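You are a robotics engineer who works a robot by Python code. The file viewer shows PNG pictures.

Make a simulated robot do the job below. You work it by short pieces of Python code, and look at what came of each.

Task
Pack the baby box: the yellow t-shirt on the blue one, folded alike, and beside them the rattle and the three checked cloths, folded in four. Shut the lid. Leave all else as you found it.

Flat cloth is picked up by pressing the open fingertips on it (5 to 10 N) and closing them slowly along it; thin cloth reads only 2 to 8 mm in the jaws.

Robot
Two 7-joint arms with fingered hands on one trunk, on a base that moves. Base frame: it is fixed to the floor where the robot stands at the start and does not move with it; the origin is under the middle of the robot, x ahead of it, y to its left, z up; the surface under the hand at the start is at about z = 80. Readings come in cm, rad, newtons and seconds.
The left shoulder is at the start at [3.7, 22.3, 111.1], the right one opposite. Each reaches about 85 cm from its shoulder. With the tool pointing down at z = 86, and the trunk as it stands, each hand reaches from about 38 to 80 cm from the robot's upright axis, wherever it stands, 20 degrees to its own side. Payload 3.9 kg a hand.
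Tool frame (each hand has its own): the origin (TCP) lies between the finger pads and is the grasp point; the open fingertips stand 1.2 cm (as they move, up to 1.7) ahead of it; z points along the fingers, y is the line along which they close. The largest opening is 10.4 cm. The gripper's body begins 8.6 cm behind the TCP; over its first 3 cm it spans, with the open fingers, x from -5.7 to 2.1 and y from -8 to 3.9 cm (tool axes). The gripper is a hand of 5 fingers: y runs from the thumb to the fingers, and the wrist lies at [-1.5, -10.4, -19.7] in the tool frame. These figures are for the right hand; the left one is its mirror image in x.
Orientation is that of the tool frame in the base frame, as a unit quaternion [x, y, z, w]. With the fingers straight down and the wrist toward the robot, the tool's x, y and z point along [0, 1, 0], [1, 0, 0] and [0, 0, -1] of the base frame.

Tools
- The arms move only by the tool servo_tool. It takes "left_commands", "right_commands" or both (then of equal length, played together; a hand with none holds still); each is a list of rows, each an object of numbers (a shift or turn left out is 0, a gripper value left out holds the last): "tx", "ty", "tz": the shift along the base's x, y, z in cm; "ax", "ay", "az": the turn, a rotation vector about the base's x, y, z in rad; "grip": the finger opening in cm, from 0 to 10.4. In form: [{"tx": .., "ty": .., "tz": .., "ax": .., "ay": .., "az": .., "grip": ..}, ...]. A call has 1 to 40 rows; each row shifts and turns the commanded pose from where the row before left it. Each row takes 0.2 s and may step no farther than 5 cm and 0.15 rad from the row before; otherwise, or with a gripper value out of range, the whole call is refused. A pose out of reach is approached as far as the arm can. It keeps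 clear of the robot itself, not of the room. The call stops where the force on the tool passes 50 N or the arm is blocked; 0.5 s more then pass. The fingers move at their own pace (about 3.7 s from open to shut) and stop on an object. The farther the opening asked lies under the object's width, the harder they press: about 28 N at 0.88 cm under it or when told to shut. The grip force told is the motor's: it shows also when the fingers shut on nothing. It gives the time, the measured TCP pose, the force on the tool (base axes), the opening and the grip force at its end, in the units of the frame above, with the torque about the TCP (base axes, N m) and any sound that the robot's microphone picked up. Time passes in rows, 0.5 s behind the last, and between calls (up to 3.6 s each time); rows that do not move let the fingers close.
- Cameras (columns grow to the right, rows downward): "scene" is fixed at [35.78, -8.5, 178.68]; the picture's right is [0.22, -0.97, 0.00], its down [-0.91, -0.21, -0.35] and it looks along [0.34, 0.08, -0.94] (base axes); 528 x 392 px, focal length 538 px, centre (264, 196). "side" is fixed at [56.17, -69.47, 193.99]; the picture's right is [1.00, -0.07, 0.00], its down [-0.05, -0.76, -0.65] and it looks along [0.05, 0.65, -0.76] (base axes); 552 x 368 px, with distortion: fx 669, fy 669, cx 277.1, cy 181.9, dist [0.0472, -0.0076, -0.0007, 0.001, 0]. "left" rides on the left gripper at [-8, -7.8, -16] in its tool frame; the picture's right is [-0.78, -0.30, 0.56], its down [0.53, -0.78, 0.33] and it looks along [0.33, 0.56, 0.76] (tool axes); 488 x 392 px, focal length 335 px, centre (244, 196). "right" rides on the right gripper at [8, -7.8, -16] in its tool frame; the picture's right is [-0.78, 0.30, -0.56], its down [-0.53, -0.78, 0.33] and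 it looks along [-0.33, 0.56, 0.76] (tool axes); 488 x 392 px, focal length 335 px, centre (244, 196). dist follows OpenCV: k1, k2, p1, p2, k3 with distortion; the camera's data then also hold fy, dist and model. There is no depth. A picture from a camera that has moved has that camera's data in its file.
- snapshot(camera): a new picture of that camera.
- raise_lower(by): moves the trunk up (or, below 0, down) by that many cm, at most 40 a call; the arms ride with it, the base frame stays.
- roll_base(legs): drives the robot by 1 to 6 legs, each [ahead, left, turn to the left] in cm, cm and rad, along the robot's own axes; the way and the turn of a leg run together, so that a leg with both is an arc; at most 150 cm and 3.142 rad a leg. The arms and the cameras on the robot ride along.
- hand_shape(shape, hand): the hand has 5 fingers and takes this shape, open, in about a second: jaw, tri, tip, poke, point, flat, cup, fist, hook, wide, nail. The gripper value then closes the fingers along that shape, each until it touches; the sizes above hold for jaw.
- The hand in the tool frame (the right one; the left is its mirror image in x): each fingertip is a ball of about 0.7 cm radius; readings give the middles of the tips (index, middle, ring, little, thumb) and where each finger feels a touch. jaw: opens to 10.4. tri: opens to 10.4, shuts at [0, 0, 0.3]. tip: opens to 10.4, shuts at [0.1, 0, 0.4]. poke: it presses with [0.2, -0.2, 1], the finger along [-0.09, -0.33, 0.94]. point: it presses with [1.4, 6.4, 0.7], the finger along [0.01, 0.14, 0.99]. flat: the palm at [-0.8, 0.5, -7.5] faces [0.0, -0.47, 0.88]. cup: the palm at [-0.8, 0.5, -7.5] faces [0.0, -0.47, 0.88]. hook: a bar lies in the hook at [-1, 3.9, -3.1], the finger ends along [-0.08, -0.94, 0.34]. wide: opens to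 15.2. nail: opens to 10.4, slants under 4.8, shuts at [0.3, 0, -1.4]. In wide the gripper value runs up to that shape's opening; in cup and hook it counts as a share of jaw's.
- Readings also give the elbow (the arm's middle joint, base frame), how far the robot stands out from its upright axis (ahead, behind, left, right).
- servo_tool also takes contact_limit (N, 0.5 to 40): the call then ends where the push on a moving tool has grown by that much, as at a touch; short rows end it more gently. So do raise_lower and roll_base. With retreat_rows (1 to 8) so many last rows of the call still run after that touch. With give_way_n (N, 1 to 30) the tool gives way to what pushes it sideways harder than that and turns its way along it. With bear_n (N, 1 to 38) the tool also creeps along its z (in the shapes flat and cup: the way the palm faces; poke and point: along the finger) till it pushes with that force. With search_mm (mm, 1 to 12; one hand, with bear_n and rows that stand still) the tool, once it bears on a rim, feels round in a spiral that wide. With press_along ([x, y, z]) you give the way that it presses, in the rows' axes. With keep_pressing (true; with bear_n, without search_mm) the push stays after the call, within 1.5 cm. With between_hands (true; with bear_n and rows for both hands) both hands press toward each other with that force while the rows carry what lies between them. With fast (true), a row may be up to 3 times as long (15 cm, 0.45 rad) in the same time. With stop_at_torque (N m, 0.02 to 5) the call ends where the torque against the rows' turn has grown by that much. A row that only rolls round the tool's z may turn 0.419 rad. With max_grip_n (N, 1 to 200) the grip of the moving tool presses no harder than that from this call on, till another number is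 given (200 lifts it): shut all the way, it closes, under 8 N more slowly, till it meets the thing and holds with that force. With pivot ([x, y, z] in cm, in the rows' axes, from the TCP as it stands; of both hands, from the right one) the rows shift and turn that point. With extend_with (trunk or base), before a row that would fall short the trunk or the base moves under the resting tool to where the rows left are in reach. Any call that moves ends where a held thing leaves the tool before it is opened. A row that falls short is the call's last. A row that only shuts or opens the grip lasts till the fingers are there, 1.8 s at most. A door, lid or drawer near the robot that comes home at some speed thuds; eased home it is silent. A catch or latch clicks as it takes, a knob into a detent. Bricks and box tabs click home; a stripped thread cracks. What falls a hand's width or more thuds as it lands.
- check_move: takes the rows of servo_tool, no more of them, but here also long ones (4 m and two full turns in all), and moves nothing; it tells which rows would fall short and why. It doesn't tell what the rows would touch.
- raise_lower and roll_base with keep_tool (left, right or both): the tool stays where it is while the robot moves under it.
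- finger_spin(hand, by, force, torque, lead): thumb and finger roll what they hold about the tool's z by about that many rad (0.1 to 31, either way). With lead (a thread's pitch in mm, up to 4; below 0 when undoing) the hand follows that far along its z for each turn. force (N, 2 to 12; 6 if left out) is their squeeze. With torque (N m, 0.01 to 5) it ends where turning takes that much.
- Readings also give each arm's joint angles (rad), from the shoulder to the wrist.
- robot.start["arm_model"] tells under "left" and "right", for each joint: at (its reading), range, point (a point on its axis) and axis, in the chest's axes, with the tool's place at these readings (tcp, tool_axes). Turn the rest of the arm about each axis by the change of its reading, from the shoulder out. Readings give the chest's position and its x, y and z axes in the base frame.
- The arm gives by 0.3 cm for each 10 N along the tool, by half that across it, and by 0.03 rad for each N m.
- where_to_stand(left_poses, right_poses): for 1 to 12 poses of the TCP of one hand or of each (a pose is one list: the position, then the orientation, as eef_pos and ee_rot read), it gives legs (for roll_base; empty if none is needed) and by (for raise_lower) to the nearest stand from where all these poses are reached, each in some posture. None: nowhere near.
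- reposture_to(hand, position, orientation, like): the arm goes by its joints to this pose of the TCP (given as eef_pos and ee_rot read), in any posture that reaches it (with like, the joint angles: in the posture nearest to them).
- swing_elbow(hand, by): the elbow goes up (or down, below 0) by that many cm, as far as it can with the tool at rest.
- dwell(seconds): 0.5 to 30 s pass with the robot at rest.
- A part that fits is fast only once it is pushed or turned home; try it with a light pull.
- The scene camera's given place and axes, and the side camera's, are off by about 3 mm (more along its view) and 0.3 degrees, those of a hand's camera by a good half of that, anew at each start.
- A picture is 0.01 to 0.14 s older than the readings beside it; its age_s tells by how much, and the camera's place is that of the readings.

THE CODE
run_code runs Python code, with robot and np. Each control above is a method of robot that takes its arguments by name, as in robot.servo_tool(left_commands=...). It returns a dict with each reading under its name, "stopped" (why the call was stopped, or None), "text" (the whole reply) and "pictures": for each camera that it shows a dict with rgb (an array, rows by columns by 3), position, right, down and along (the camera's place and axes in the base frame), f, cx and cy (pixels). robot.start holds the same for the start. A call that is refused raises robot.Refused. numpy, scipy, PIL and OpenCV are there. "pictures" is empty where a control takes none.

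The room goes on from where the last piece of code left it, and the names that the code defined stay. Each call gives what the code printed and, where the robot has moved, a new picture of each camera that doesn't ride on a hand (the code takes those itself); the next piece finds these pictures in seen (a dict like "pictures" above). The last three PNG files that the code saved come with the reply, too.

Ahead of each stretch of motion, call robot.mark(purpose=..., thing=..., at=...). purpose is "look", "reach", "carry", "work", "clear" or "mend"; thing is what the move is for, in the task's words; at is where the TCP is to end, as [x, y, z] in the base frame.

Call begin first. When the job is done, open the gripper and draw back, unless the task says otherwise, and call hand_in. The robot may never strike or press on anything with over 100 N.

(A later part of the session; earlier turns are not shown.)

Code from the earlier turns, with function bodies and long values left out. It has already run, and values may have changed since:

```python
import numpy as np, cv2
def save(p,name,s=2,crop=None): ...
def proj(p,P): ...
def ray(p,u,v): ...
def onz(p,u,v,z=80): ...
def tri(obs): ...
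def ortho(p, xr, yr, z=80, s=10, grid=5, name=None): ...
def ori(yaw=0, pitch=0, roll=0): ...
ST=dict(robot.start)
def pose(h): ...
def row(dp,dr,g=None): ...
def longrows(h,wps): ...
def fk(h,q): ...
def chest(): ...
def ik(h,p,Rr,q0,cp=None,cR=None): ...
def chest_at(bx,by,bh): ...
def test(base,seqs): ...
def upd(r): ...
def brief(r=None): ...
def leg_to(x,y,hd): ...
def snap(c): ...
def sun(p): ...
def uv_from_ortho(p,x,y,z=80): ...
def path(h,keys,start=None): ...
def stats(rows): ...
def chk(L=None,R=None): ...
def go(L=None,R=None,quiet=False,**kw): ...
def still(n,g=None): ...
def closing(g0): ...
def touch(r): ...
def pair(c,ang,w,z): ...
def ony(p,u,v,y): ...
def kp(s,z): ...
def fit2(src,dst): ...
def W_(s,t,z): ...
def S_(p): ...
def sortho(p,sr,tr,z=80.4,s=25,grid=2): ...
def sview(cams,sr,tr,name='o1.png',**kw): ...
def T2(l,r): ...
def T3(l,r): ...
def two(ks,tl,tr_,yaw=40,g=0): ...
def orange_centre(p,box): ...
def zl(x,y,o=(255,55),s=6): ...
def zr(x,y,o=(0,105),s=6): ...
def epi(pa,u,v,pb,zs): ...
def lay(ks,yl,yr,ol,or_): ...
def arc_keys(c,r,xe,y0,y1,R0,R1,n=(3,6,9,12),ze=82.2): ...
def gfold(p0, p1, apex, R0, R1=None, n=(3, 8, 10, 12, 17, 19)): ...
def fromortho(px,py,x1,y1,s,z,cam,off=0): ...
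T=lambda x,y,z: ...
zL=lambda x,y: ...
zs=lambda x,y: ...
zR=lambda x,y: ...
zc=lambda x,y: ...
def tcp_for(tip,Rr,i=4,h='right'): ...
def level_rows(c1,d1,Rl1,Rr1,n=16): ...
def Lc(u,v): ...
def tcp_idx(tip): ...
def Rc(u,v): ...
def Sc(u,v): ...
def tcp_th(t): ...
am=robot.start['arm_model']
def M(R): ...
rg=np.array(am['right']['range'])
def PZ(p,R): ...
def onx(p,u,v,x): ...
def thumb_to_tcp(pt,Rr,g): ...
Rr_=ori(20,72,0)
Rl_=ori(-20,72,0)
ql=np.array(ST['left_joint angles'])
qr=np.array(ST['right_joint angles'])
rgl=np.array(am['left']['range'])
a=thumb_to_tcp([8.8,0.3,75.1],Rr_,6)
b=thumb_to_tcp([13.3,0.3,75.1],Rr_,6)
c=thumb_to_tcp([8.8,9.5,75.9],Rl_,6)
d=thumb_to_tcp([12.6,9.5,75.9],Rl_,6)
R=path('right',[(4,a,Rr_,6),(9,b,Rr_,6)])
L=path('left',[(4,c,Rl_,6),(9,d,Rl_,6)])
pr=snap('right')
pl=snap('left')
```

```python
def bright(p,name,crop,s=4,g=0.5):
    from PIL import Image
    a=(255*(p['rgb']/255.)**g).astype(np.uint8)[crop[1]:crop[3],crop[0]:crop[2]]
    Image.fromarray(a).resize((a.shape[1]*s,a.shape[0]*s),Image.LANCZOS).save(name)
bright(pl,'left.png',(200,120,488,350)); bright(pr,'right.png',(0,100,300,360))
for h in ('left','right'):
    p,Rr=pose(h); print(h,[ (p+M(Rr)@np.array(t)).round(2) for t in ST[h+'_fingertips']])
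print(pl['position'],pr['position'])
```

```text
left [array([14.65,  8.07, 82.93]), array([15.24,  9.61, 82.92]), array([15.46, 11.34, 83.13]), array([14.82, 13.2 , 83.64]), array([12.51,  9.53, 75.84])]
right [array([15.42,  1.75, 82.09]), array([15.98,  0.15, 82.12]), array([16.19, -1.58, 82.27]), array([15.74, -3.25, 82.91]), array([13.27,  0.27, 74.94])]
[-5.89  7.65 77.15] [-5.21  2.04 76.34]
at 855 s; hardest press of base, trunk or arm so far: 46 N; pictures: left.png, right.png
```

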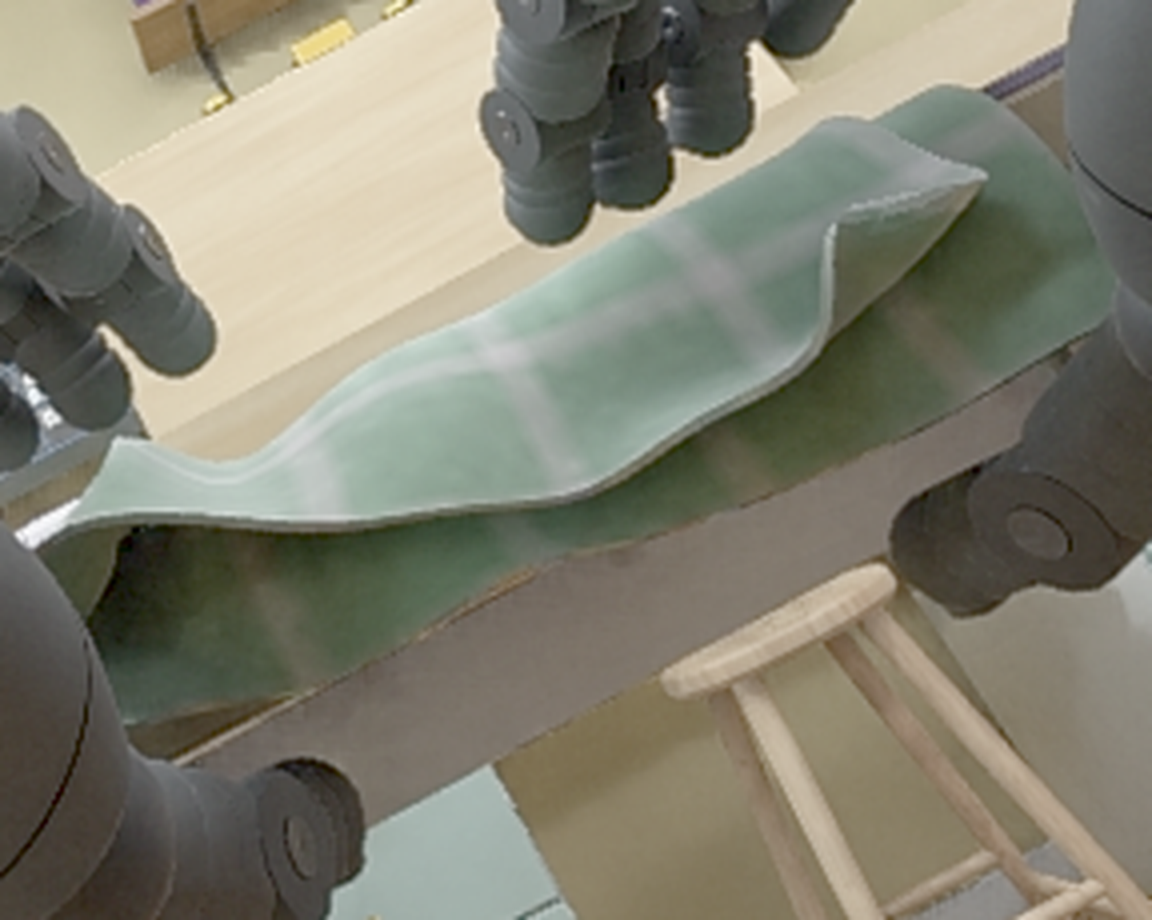

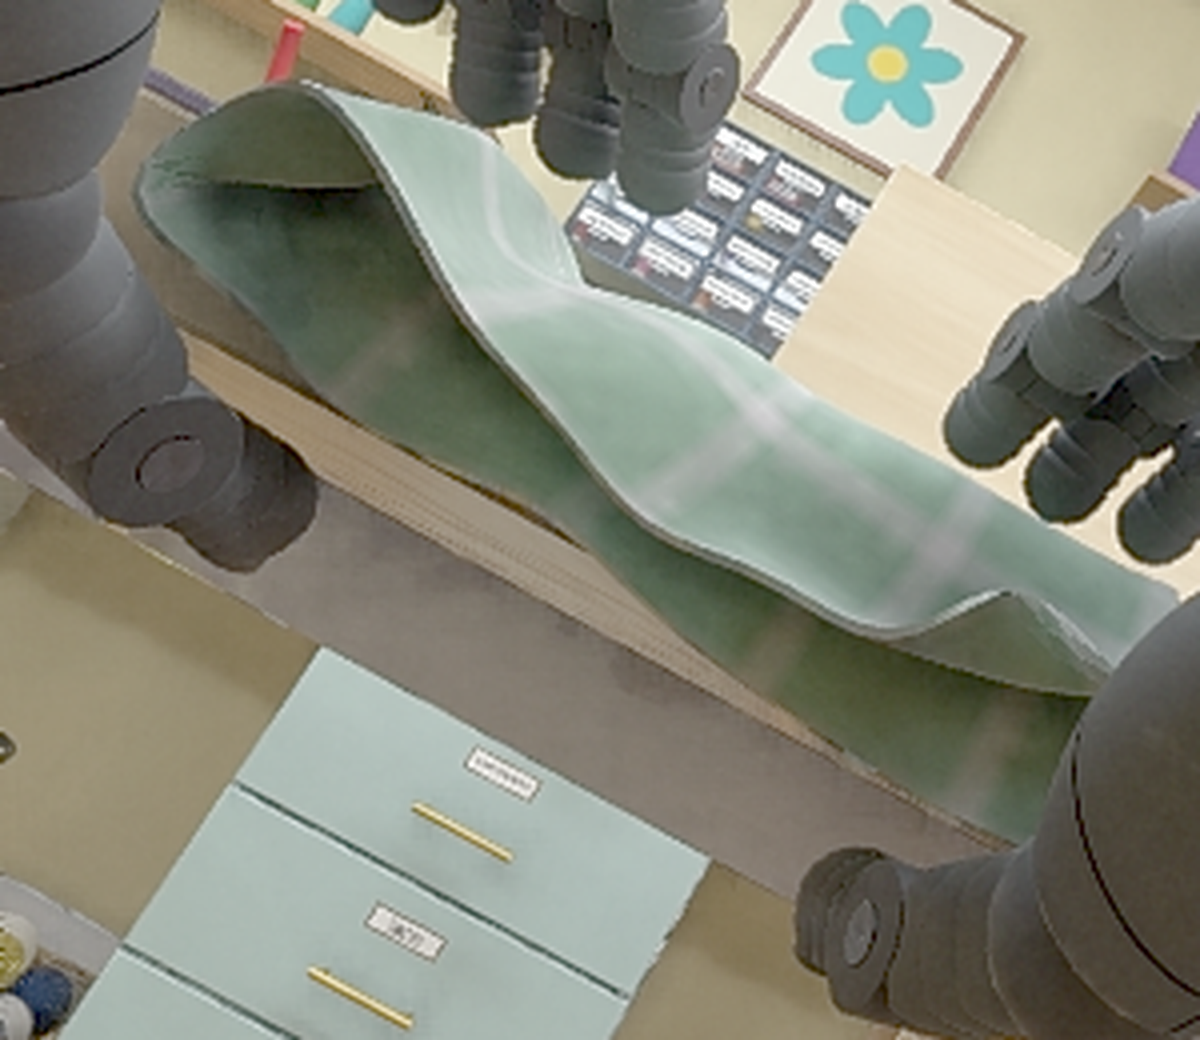

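```python
print(tri([(pl,278.75,291.25),(pr,81.25,201.25)])); print(tri([(pl,445,218),(pr,238.75,303)]))
print('T',tri([(pl,200+988/4,120+178/4),(pr,1120/4,100+692/4)]), tri([(pl,200+835/4,120+222/4),(pr,1010/4,100+592/4)]))
print('T mid',tri([(pl,200+790/4,120+380/4),(pr,890/4,100+630/4)]), tri([(pl,200+325/4,120+522/4),(pr,465/4,100+315/4)]))
```

```text
(array([10.88,  8.53, 77.26]), [array([-0.1, -0.2]), array([-0.2,  0.2])])
(array([11.32, -0.21, 76.62]), [array([-0.4, -0.8]), array([-0.5,  0.7])])
T (array([ 9.9 , -1.1 , 78.64]), [array([0. , 0.1]), array([ 0., -0.])]) (array([10.21,  0.49, 79.08]), [array([-0.1, -0.2]), array([-0.2,  0.2])])
T mid (array([11.4 ,  1.52, 77.97]), [array([-1.4, -4.1]), array([-3. ,  3.3])]) (array([10.06,  7.5 , 78.83]), [array([-0.2, -0.4]), array([-0.3,  0.4])])
at 855 s; hardest press of base, trunk or arm so far: 46 N; pictures: none, as the robot has not moved
```

```python
robot.mark(purpose='reach',thing='green checked cloth, near end',at=[11.4,0.6,81.3])
kr=[(2,(12.3,0.3,75.9),6),(4,(11.55,0.3,76.8),5.4),(6,(11.1,0.3,77.9),4.6),(8,(10.9,0.3,78.8),3.8)]
kl=[(2,(11.9,9.5,76.5),6),(4,(11.5,9.5,77.3),5.4),(6,(11.1,9.5,78.1),4.8),(8,(10.9,9.5,78.8),4.2)]
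R=path('right',[(i,thumb_to_tcp(p,Rr_,g),Rr_,g) for i,p,g in kr]); L=path('left',[(i,thumb_to_tcp(p,Rl_,g),Rl_,g) for i,p,g in kl])
if chk(L,R):
    go(L,R,contact_limit=8)
    print(ST['left_elbow'],ST['right_elbow'])
    pr=snap('right'); pl=snap('left')
    bright(pl,'left.png',(160,80,488,350),3,0.7); bright(pr,'right.png',(0,80,340,360),3,0.7)
    for h in ('left','right'):
        p,Rr=pose(h); print(h,[ (p+M(Rr)@np.array(t)).round(2) for t in ST[h+'_fingertips']])
```

```text
L (8, np.float64(0.47), np.float64(0.002))
R (8, np.float64(0.7), np.float64(0.004))
['every row is in reach']
t=856.8 stopped=None
left: p=[11.44, 9.31, 81.58] F=[0.9, 0.4, -0.3] gap=4.18 gf=0.1 q=[0.68, 0.99, -1.73, 2.01, -1.62, -1.31, 2.27]
right: p=[11.37, 0.4, 81.43] F=[1.1, 1.4, 0.4] gap=3.65 gf=0.1 q=[0.93, 0.29, -2.02, 1.81, -1.24, -1.62, 1.91]
[-14.5, 42.8, 94.7] [-2.3, -35.8, 89.0]
left [array([12.41,  8.36, 84.12]), array([12.99,  9.95, 84.09]), array([13.19, 11.62, 84.25]), array([12.69, 13.39, 84.8 ]), array([10.84,  9.49, 78.74])]
right [array([12.24,  1.33, 83.78]), array([12.84, -0.25, 83.79]), array([13.15, -1.97, 83.79]), array([12.53, -3.81, 84.47]), array([10.91,  0.15, 79.19])]
at 857 s; hardest press of base, trunk or arm so far: 46 N; pictures: scene, side, left.png, right.png
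```

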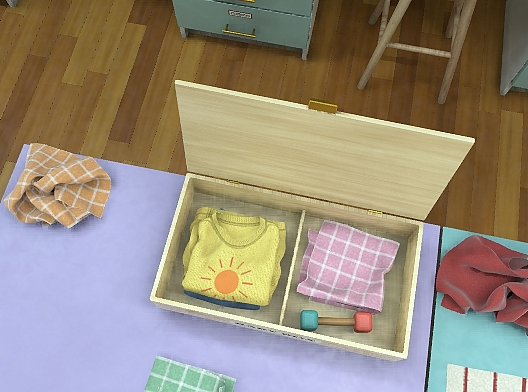

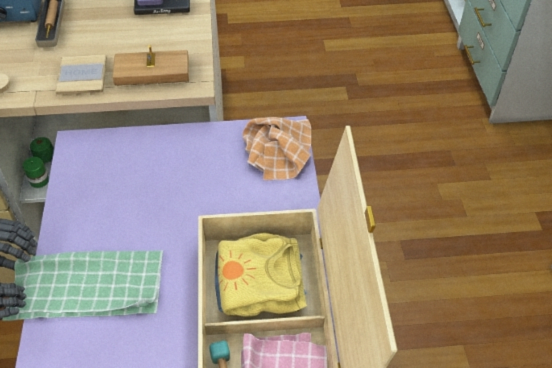

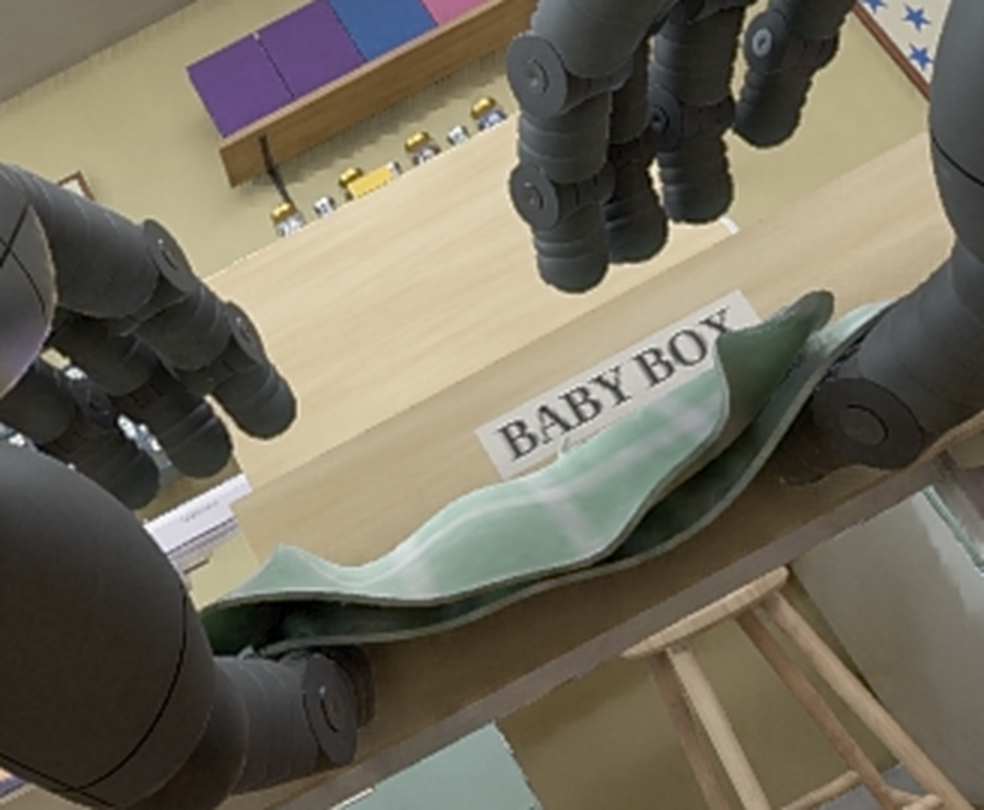

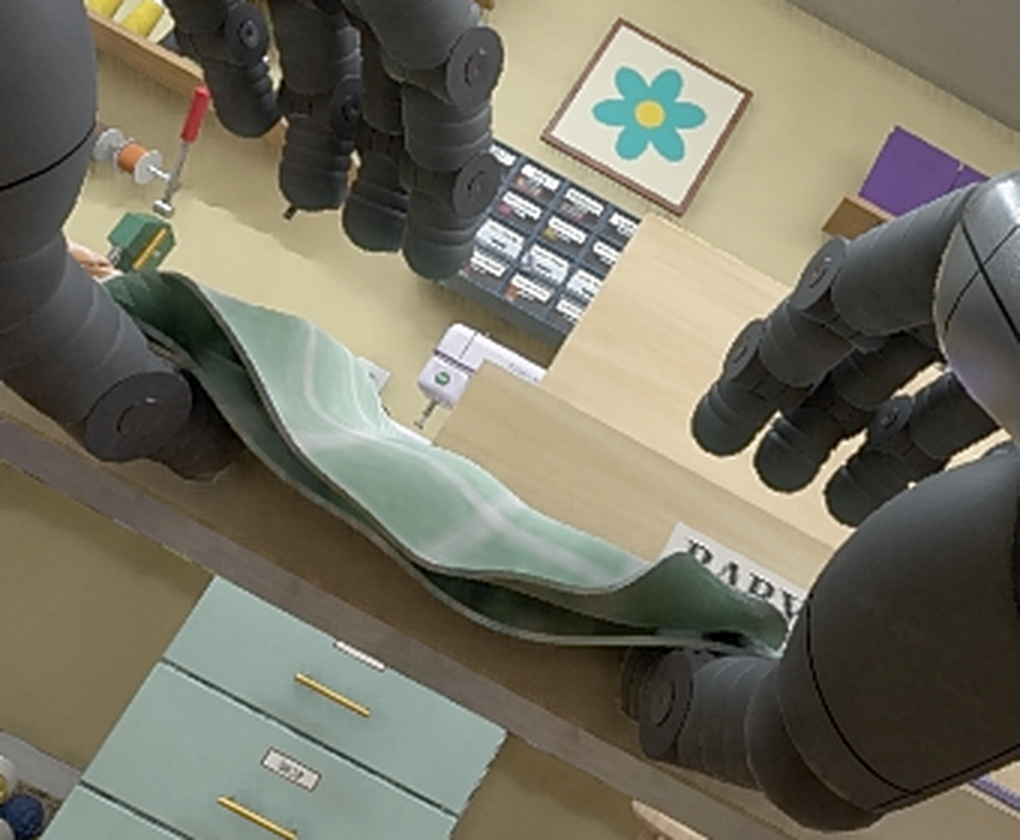

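```python
robot.mark(purpose='work',thing='green checked cloth, second fold',at=[10.8,0.3,80.5])
R=path('right',[(8,thumb_to_tcp((10.85,0.3,79.6),Rr_,0.1),Rr_,0)]); L=path('left',[(8,thumb_to_tcp((10.85,9.5,79.6),Rl_,0.1),Rl_,0)])
R+=still(3,0); L+=still(3,0)
go(L,R,max_grip_n=18)
pr=snap('right'); pl=snap('left')
bright(pl,'left.png',(160,80,488,350),3,0.7); bright(pr,'right.png',(0,80,340,360),3,0.7)
for h in ('left','right'):
    p,Rr=pose(h); print(h,[ (p+M(Rr)@np.array(t)).round(2) for t in ST[h+'_fingertips']],ST[h+'_touch'])
```

```text
t=859.5 stopped=None
left: p=[10.73, 9.43, 80.52] F=[0.7, -0.8, 0.4] gap=0.0 gf=18.7 q=[0.68, 0.98, -1.77, 1.99, -1.63, -1.35, 2.28]
right: p=[10.76, 0.37, 80.62] F=[0.8, 3.2, 3.5] gap=0.0 gf=18.2 q=[0.91, 0.28, -2.02, 1.79, -1.26, -1.63, 1.92]
left [array([11.16,  9.05, 80.8 ]), array([11.62, 10.31, 80.67]), array([11.72, 12.11, 80.56]), array([11.18, 13.85, 81.09]), array([10.93,  9.61, 79.53])] [None, None, None, None, [-0.3, -2.85, 1.21]]
right [array([11.26,  0.62, 81.11]), array([11.79, -0.64, 80.79]), array([11.7 , -2.28, 80.63]), array([11.17, -4.06, 81.05]), array([10.95,  0.19, 79.8 ])] [None, None, None, None, [0.28, -2.53, 1.17]]
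at 860 s; hardest press of base, trunk or arm so far: 46 N; pictures: scene, side, left.png, right.png
```

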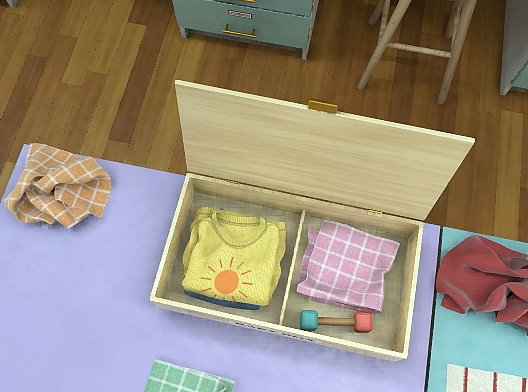

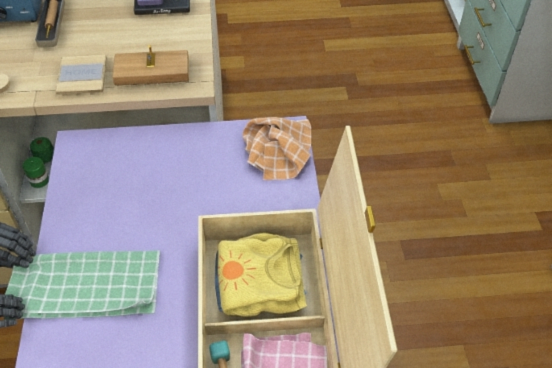

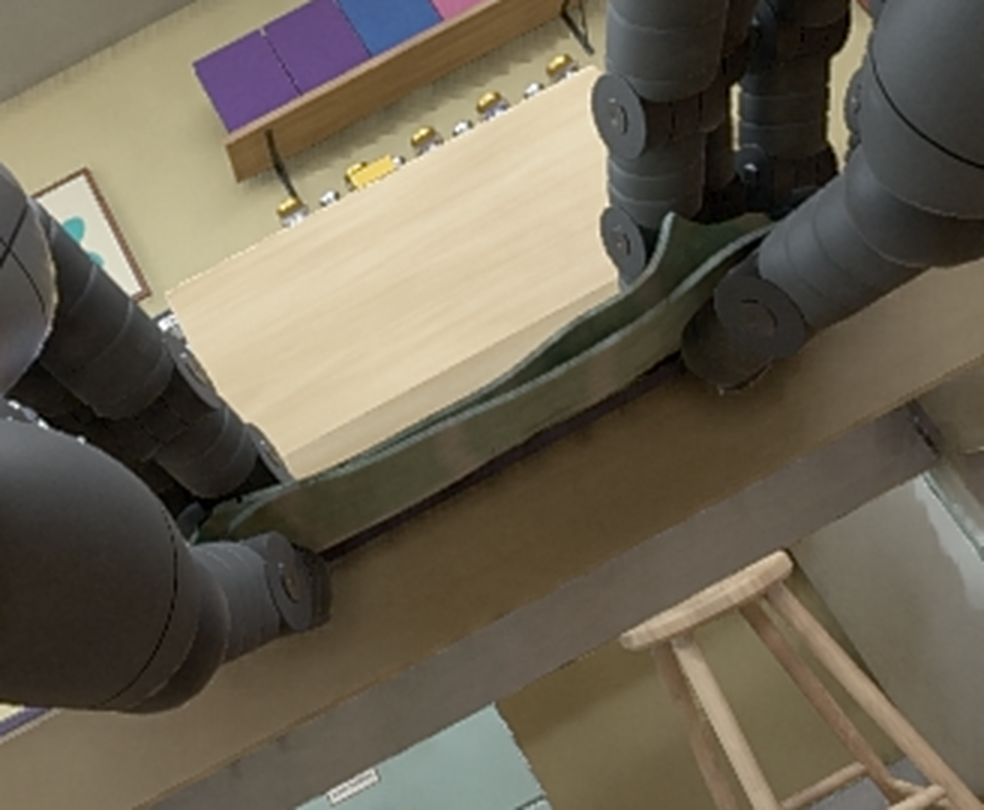

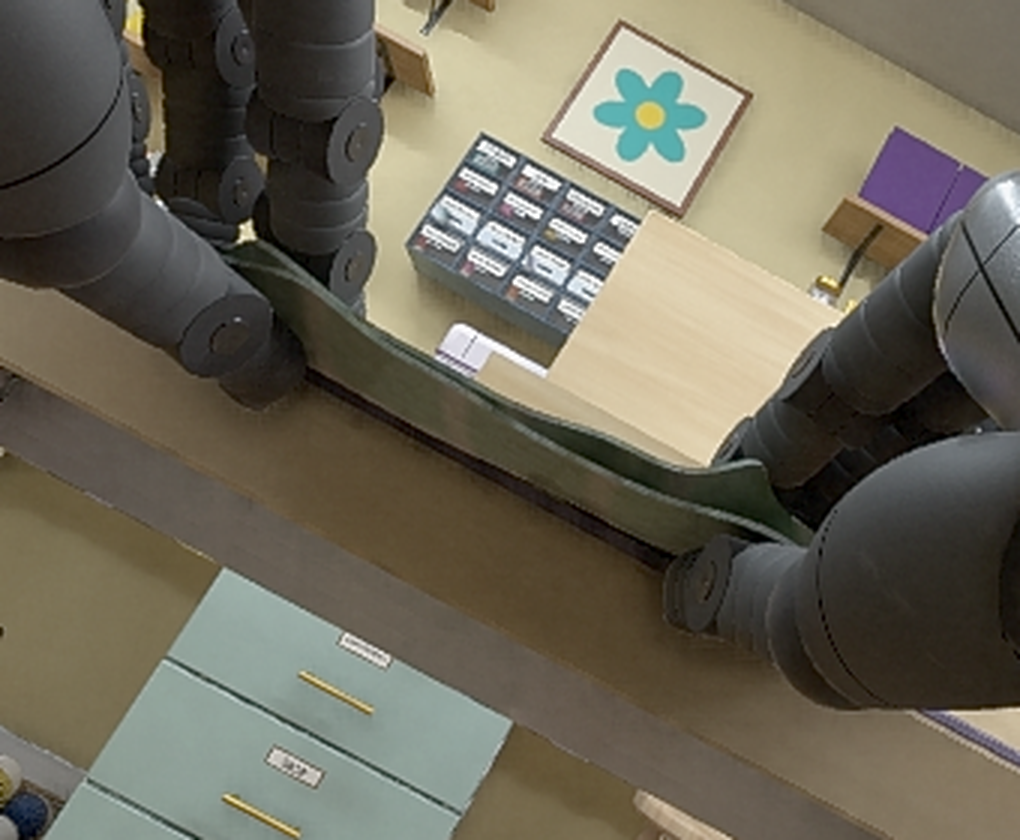

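```python
from scipy.spatial.transform import Rotation as Rot
def RY(d): return Rot.from_euler('y',d,degrees=True)
pR,RR0=pose('right'); pL,RL0=pose('left')
keys=[(4,(12,85.2),12,0),(8,(15,89.3),28,-0.1),(11,(18.5,91.6),42,-0.2),(14,(22,92.2),55,-0.3),(18,(27,88.8),69,-0.4),(22,(31.3,85.2),80,-0.5)]
R=path('right',[(i,[x,pR[1]+dy,z],RY(t)*RR0,0) for i,(x,z),t,dy in keys])
L=path('left',[(i,[x,pL[1]+dy,z],RY(t)*RL0,0) for i,(x,z),t,dy in keys])
robot.mark(purpose='work',thing='green checked cloth, second fold',at=[34.6,-0.2,82.6])
if chk(L,R):
    go(L,R)
    print(ST['left_elbow'],ST['right_elbow'])
    pr=snap('right'); pl=snap('left'); ps=snap('side')
    save(pr,'right.png',2); save(pl,'left.png',2)
    o=ortho(ps,(10,46),(-12,22),80.3,24,2,'o3.png')
```

```text
L (22, np.float64(1.69), np.float64(0.081))
R (22, np.float64(1.69), np.float64(0.081))
['every row is in reach']
t=865.5 stopped=None
left: p=[31.36, 8.99, 85.2] F=[0.2, -0.7, 0.3] gap=0.0 gf=17.8 q=[1.58, 0.73, -1.65, 1.47, 1.4, -0.83, 0.83]
right: p=[31.36, -0.11, 85.08] F=[1.7, 1.7, 0.4] gap=0.0 gf=18.5 q=[1.36, 0.21, -1.29, 1.27, 0.97, -1.11, 1.06]
[0.5, 36.7, 108.8] [5.8, -33.4, 101.8]
at 866 s; hardest press of base, trunk or arm so far: 46 N; pictures: scene, side, right.png, left.png, o3.png
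```

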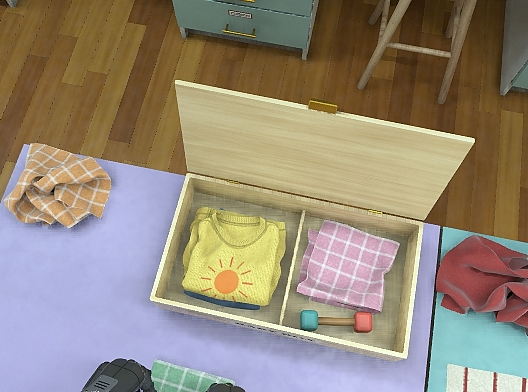

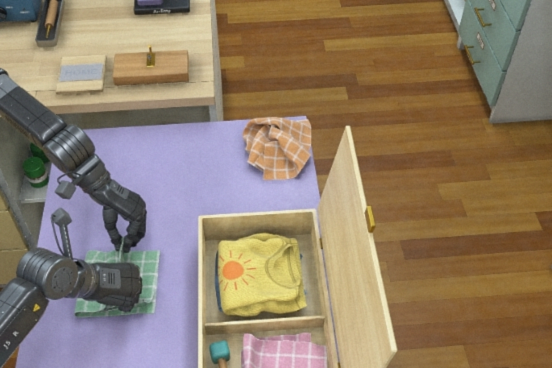

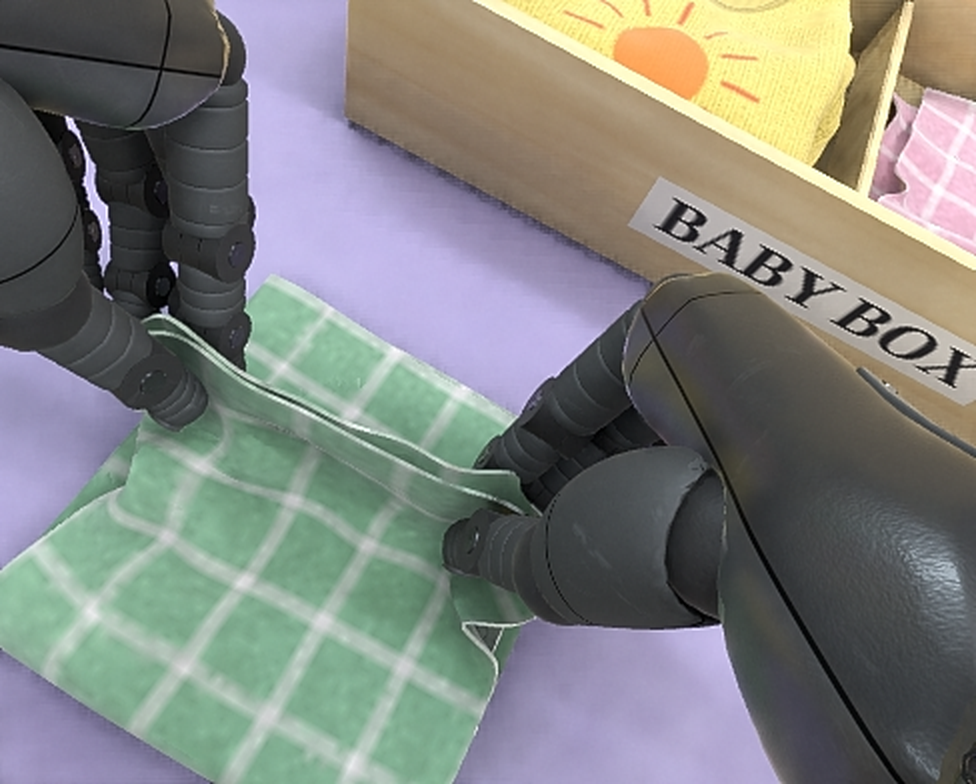

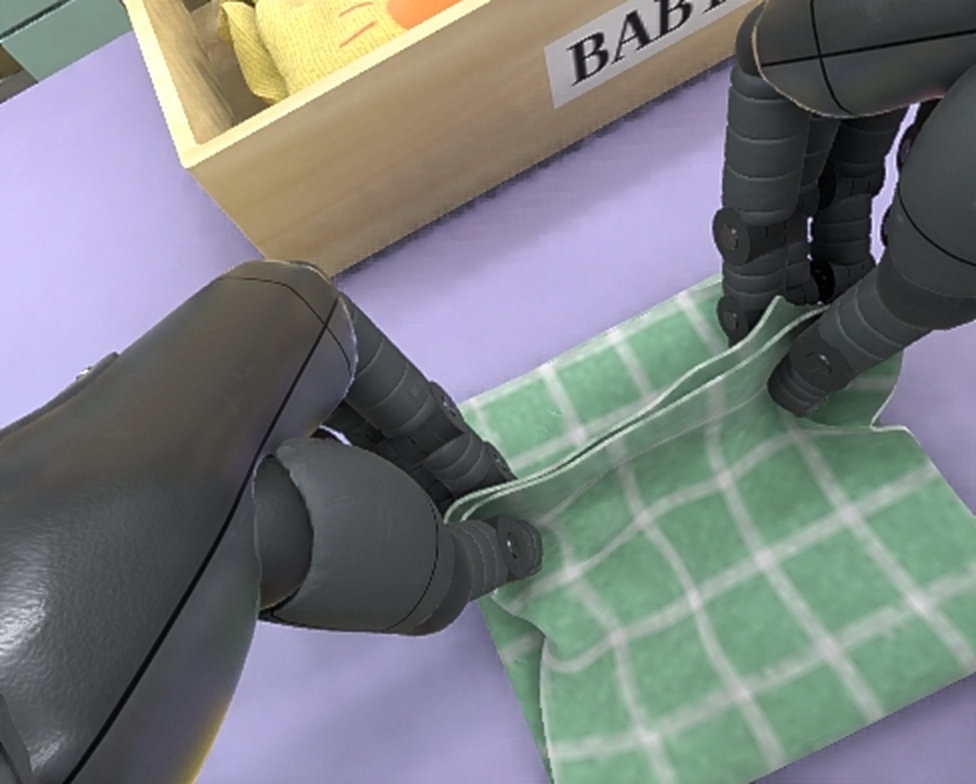

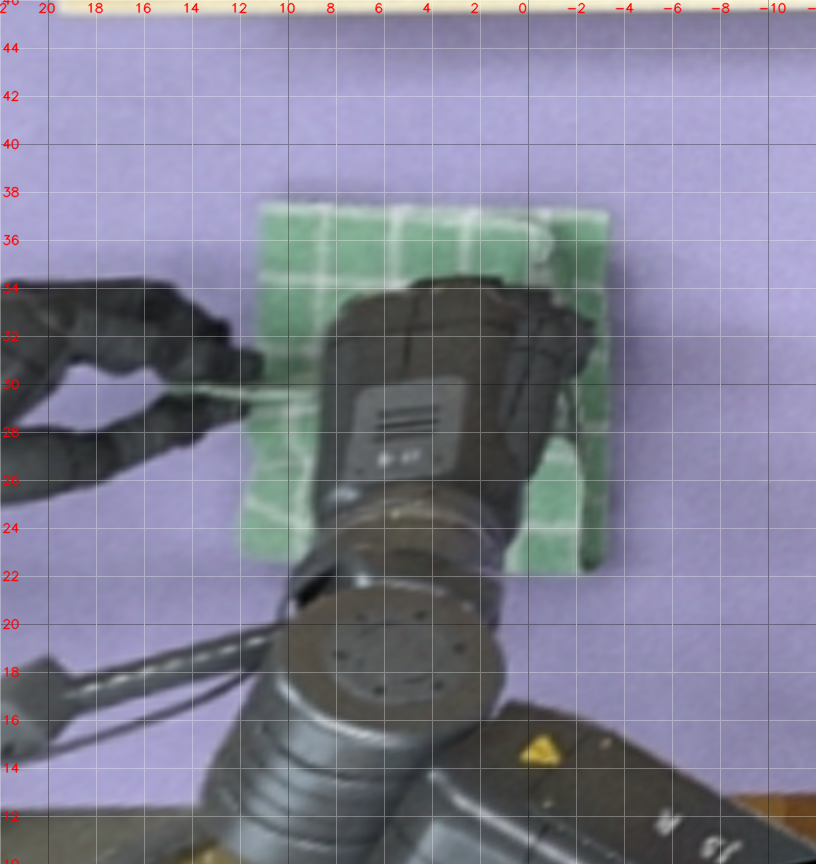

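```python
for a,b in (((92,609),(640,735)),((185,667),(745,693)),((268,714),(838,648)),((357,762),(922,603)),((166,540),(617,638)),((246,581),(697,600)),((325,622),(765,557)),((405,666),(850,515)),((205,466),(565,578)),((298,497),(645,520)),((378,530),(720,472))):
    P,e=tri([(pr,a[0]/2,a[1]/2),(pl,b[0]/2,b[1]/2)]); print(P,np.abs(e).max().round(1))
print('far end',onz(pr,273/2,276/2,80.8),onz(pr,396/2,347/2,80.5),onz(pl,545/2,365/2,80.6),onz(pl,682/2,294/2,80.5))
print('line1',onz(pr,352/2,410/2,80.5),onz(pl,580/2,437/2,80.6))
```

```text
[24.66  8.68 80.25] 1.9
[24.4   5.28 80.5 ] 0.6
[24.35  2.37 81.26] 0.0
[24.31 -0.63 80.54] 0.1
[27.32  7.87 80.99] 2.0
[27.29  5.08 80.83] 0.5
[27.47  2.31 79.83] 1.3
[27.37 -0.68 80.14] 0.7
[29.92  8.48 80.28] 0.6
[30.32  5.15 80.74] 0.3
[30.48  2.23 81.17] 1.0
far end [37.24 10.56 80.8 ] [37.23  5.15 80.5 ] [37.34  5.31 80.6 ] [37.23 -0.67 80.5 ]
line1 [34.09  5.26 80.5 ] [34.07  5.58 80.6 ]
at 866 s; hardest press of base, trunk or arm so far: 46 N; pictures: none, as the robot has not moved
```

```python
keys=[(3,(33.0,83.6),85,-0.65),(6,(34.1,82.5),88,-0.75)]
R=path('right',[(i,[x,pR[1]+dy,z],RY(t)*RR0,0) for i,(x,z),t,dy in keys])
L=path('left',[(i,[x+0.1,pL[1]+dy,z+0.1],RY(t)*RL0,0) for i,(x,z),t,dy in keys])
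if chk(L,R):
    go(L,R)
    pr=snap('right'); pl=snap('left'); ps=snap('side')
    save(pr,'right.png',2); save(pl,'left.png',2)
    o=ortho(ps,(10,46),(-12,22),80.3,24,2,'o3.png')
```

```text
L (6, np.float64(0.86), np.float64(0.031))
R (6, np.float64(0.82), np.float64(0.028))
['every row is in reach']
t=867.4 stopped=None
left: p=[34.31, 8.74, 82.52] F=[-0.2, -1.0, 0.6] gap=0.0 gf=18.0 q=[1.53, 0.57, -1.6, 1.14, 1.6, -0.93, 0.6]
right: p=[34.16, -0.39, 82.44] F=[1.7, 1.9, 0.9] gap=0.0 gf=17.9 q=[1.37, 0.08, -1.24, 0.91, 1.13, -1.12, 0.83]
at 868 s; hardest press of base, trunk or arm so far: 46 N; pictures: scene, side, right.png, left.png, o3.png
```

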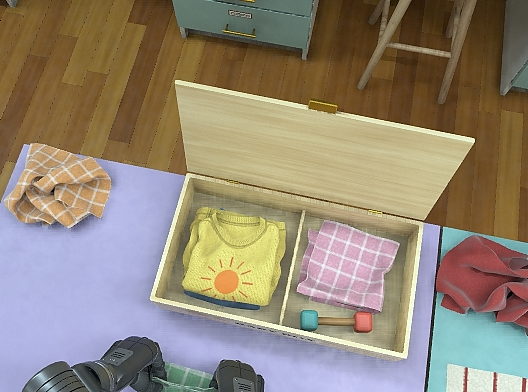

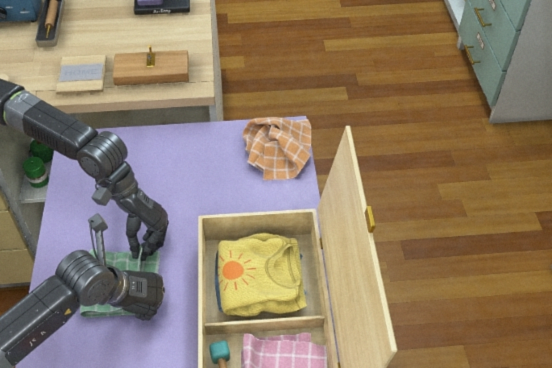

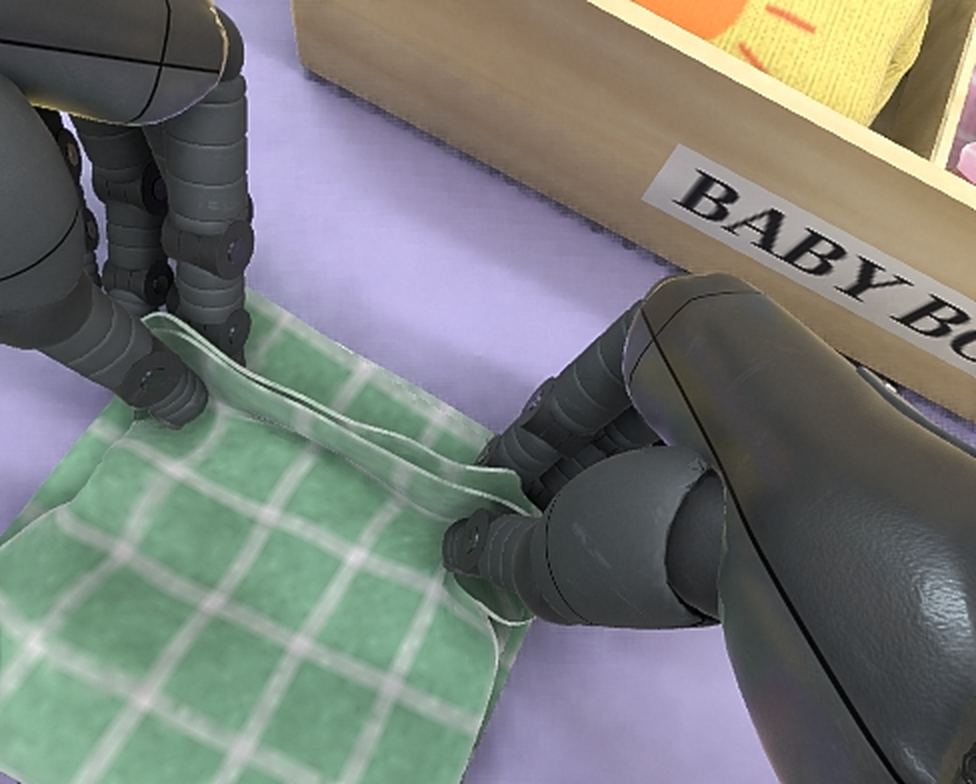

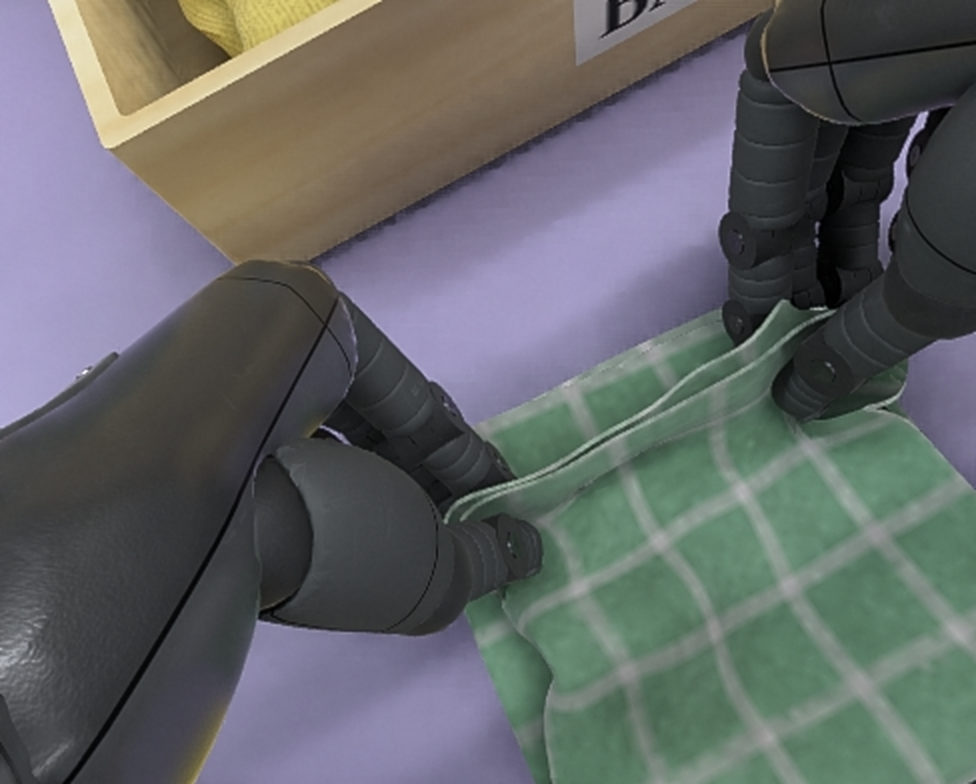

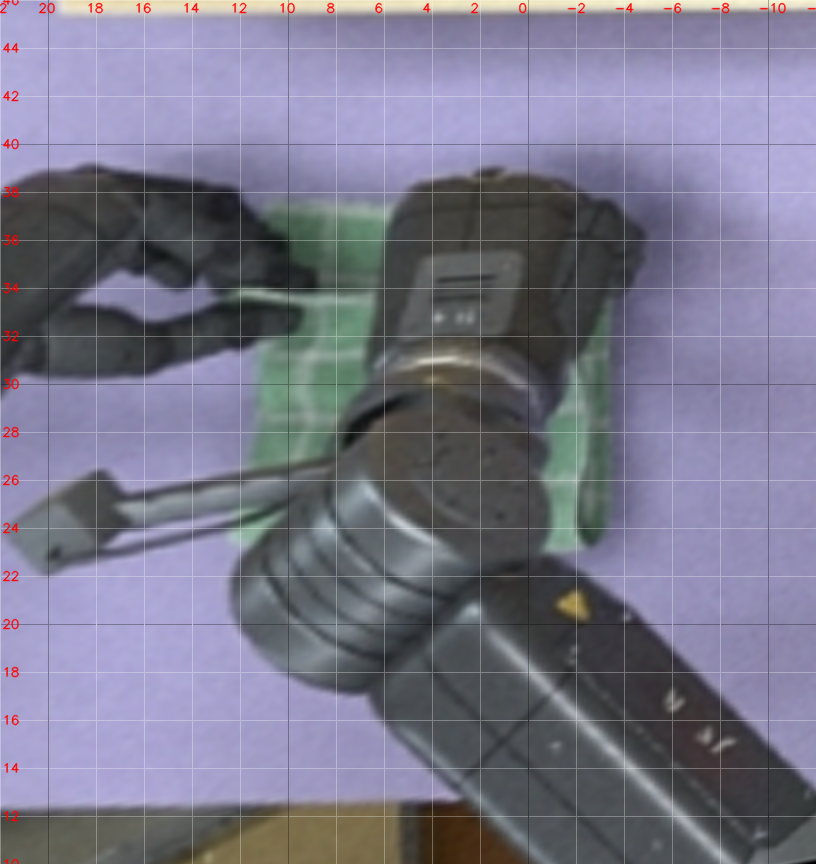

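```python
print([onz(pr,u/2,v/2,81.2).round(2) for u,v in ((268,515),(212,602),(143,700),(355,557),(305,648))])
robot.mark(purpose='clear',thing='green checked cloth',at=[38,-1,88])
keys=[(5,(35.7,82.5),74,-0.75,2.8),(9,(39.0,82.4),68,-0.75,2.8)]
R=path('right',[(i,[x,pR[1]+dy,z],RY(t)*RR0,g) for i,(x,z),t,dy,g in keys]+[(13,[37,-2.5,87.5],ori(12,2,14),3.0)])
L=path('left',[(i,[x+0.1,pL[1]+dy,z+0.15],RY(t)*RL0,g) for i,(x,z),t,dy,g in keys]+[(13,[37,12.5,87.5],ori(-12,2,-14),3.0)])
if chk(L,R):
    go(L,R)
    pr=snap('right'); pl=snap('left'); ps=snap('side')
    save(pr,'right.png',2); save(pl,'left.png',2)
    o=ortho(ps,(10,46),(-12,22),80.8,24,2,'o3.png')
```

```text
[array([31.56,  4.88, 81.2 ]), array([28.83,  4.95, 81.2 ]), array([25.97,  5.15, 81.2 ]), array([31.66,  2.08, 81.2 ]), array([28.89,  2.07, 81.2 ])]
L (13, np.float64(2.51), np.float64(0.049))
R (13, np.float64(2.25), np.float64(0.049))
['every row is in reach']
t=870.6 stopped=None
left: p=[36.97, 12.53, 87.5] F=[0.1, -0.2, 0.0] gap=3.08 gf=0.0 q=[1.61, 0.7, -1.65, 1.3, 1.46, -0.74, 0.52]
right: p=[37.0, -2.46, 87.5] F=[1.4, 1.9, 0.7] gap=3.12 gf=0.2 q=[1.43, 0.2, -1.3, 1.12, 0.97, -1.0, 0.82]
at 871 s; hardest press of base, trunk or arm so far: 46 N; pictures: scene, side, right.png, left.png, o3.png
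```

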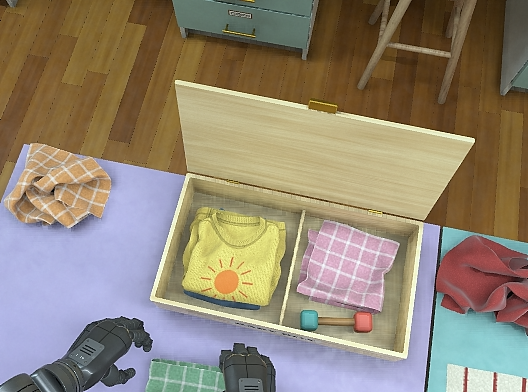

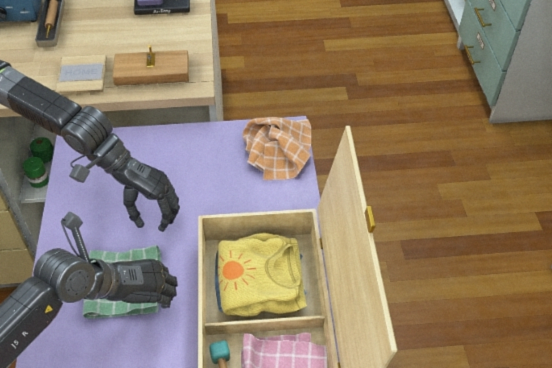

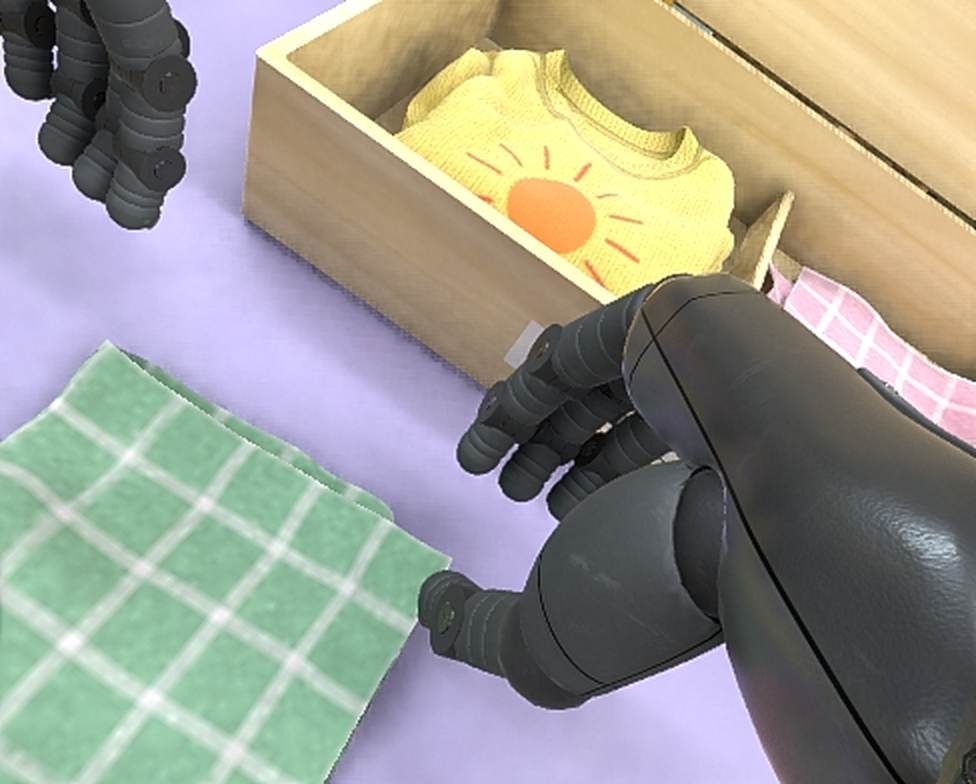

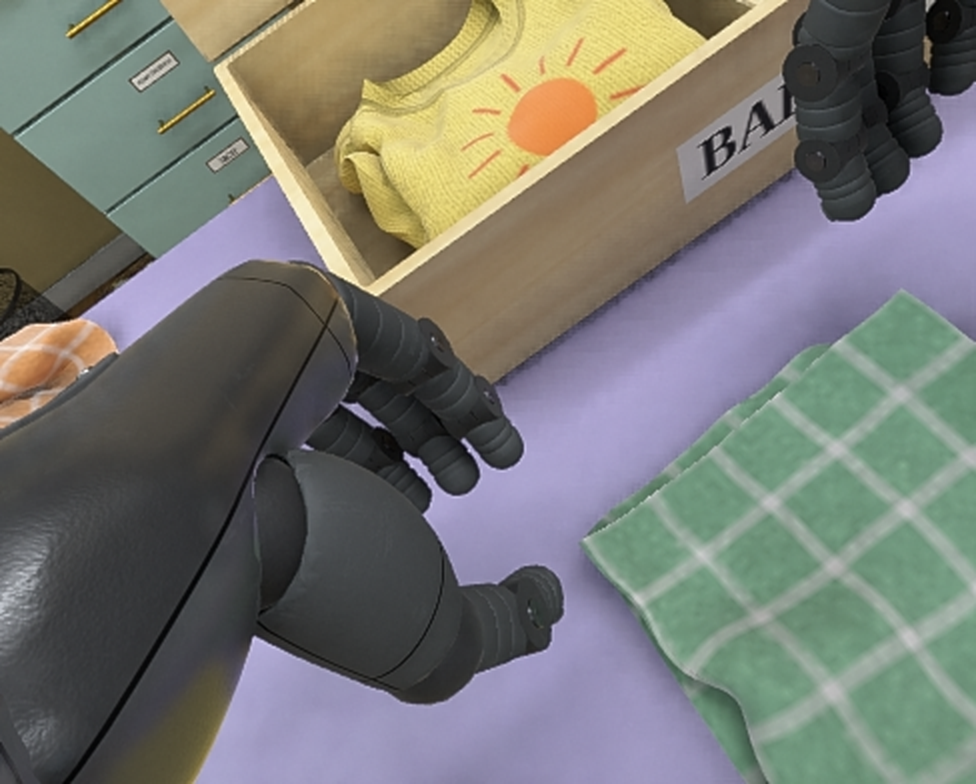

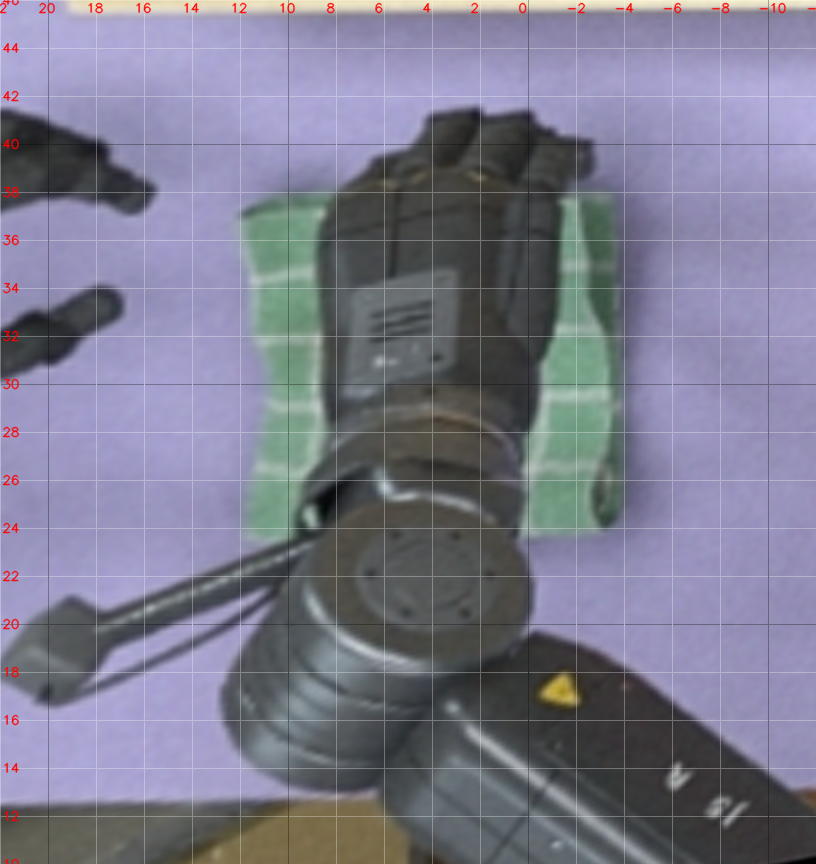

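```python
def fing_to_tcp(pt,Rr,g,h='right'):
    return np.array(pt,float)-M(Rr)@np.array([-1.1 if h=='right' else 1.1,g/2+0.65,0.42])
yw=12; yf=3.2
R=path('right',[(8,fing_to_tcp((28,yf-0.3,85),ori(yw,-5,3),5),ori(yw,-5,3),5),(11,fing_to_tcp((27.2,yf,81.7),ori(yw,-6,0),5),ori(yw,-6,0),5)])
L=path('left',[(11,[33,29,95],ori(-15,8,0),3.0)])
seq=[(8,fing_to_tcp((28,yf-0.3,85),ori(yw,-5,3),5),ori(yw,-5,3),5),(11,fing_to_tcp((27.2,yf,81.2),ori(yw,-6,0),5),ori(yw,-6,0),5)]
for i,x,pt in ((17,18,-2),(20,15.8,18),(23,14.3,40),(27,13.1,64)):
    seq.append((i,fing_to_tcp((x,yf,81.2),ori(yw,pt,0),5),ori(yw,pt,0),5))
seq+=[(29,[11.7,4,80.5],ori(yw,64,0),0),(32,[13,4,85],ori(yw,52,0),0),(35,[17,3,91],ori(yw+5,32,0),0),(39,[24,0,98],ori(yw+15,14,0),0)]
R2=path('right',seq); L2=L+[row([0,0,0],[0,0,0])]*(39-11)
chk(L2,R2)
```

```text
L (39, np.float64(1.68), np.float64(0.024))
R (39, np.float64(2.71), np.float64(0.128))
['every row is in reach']
at 871 s; hardest press of base, trunk or arm so far: 46 N; pictures: scene, side
```

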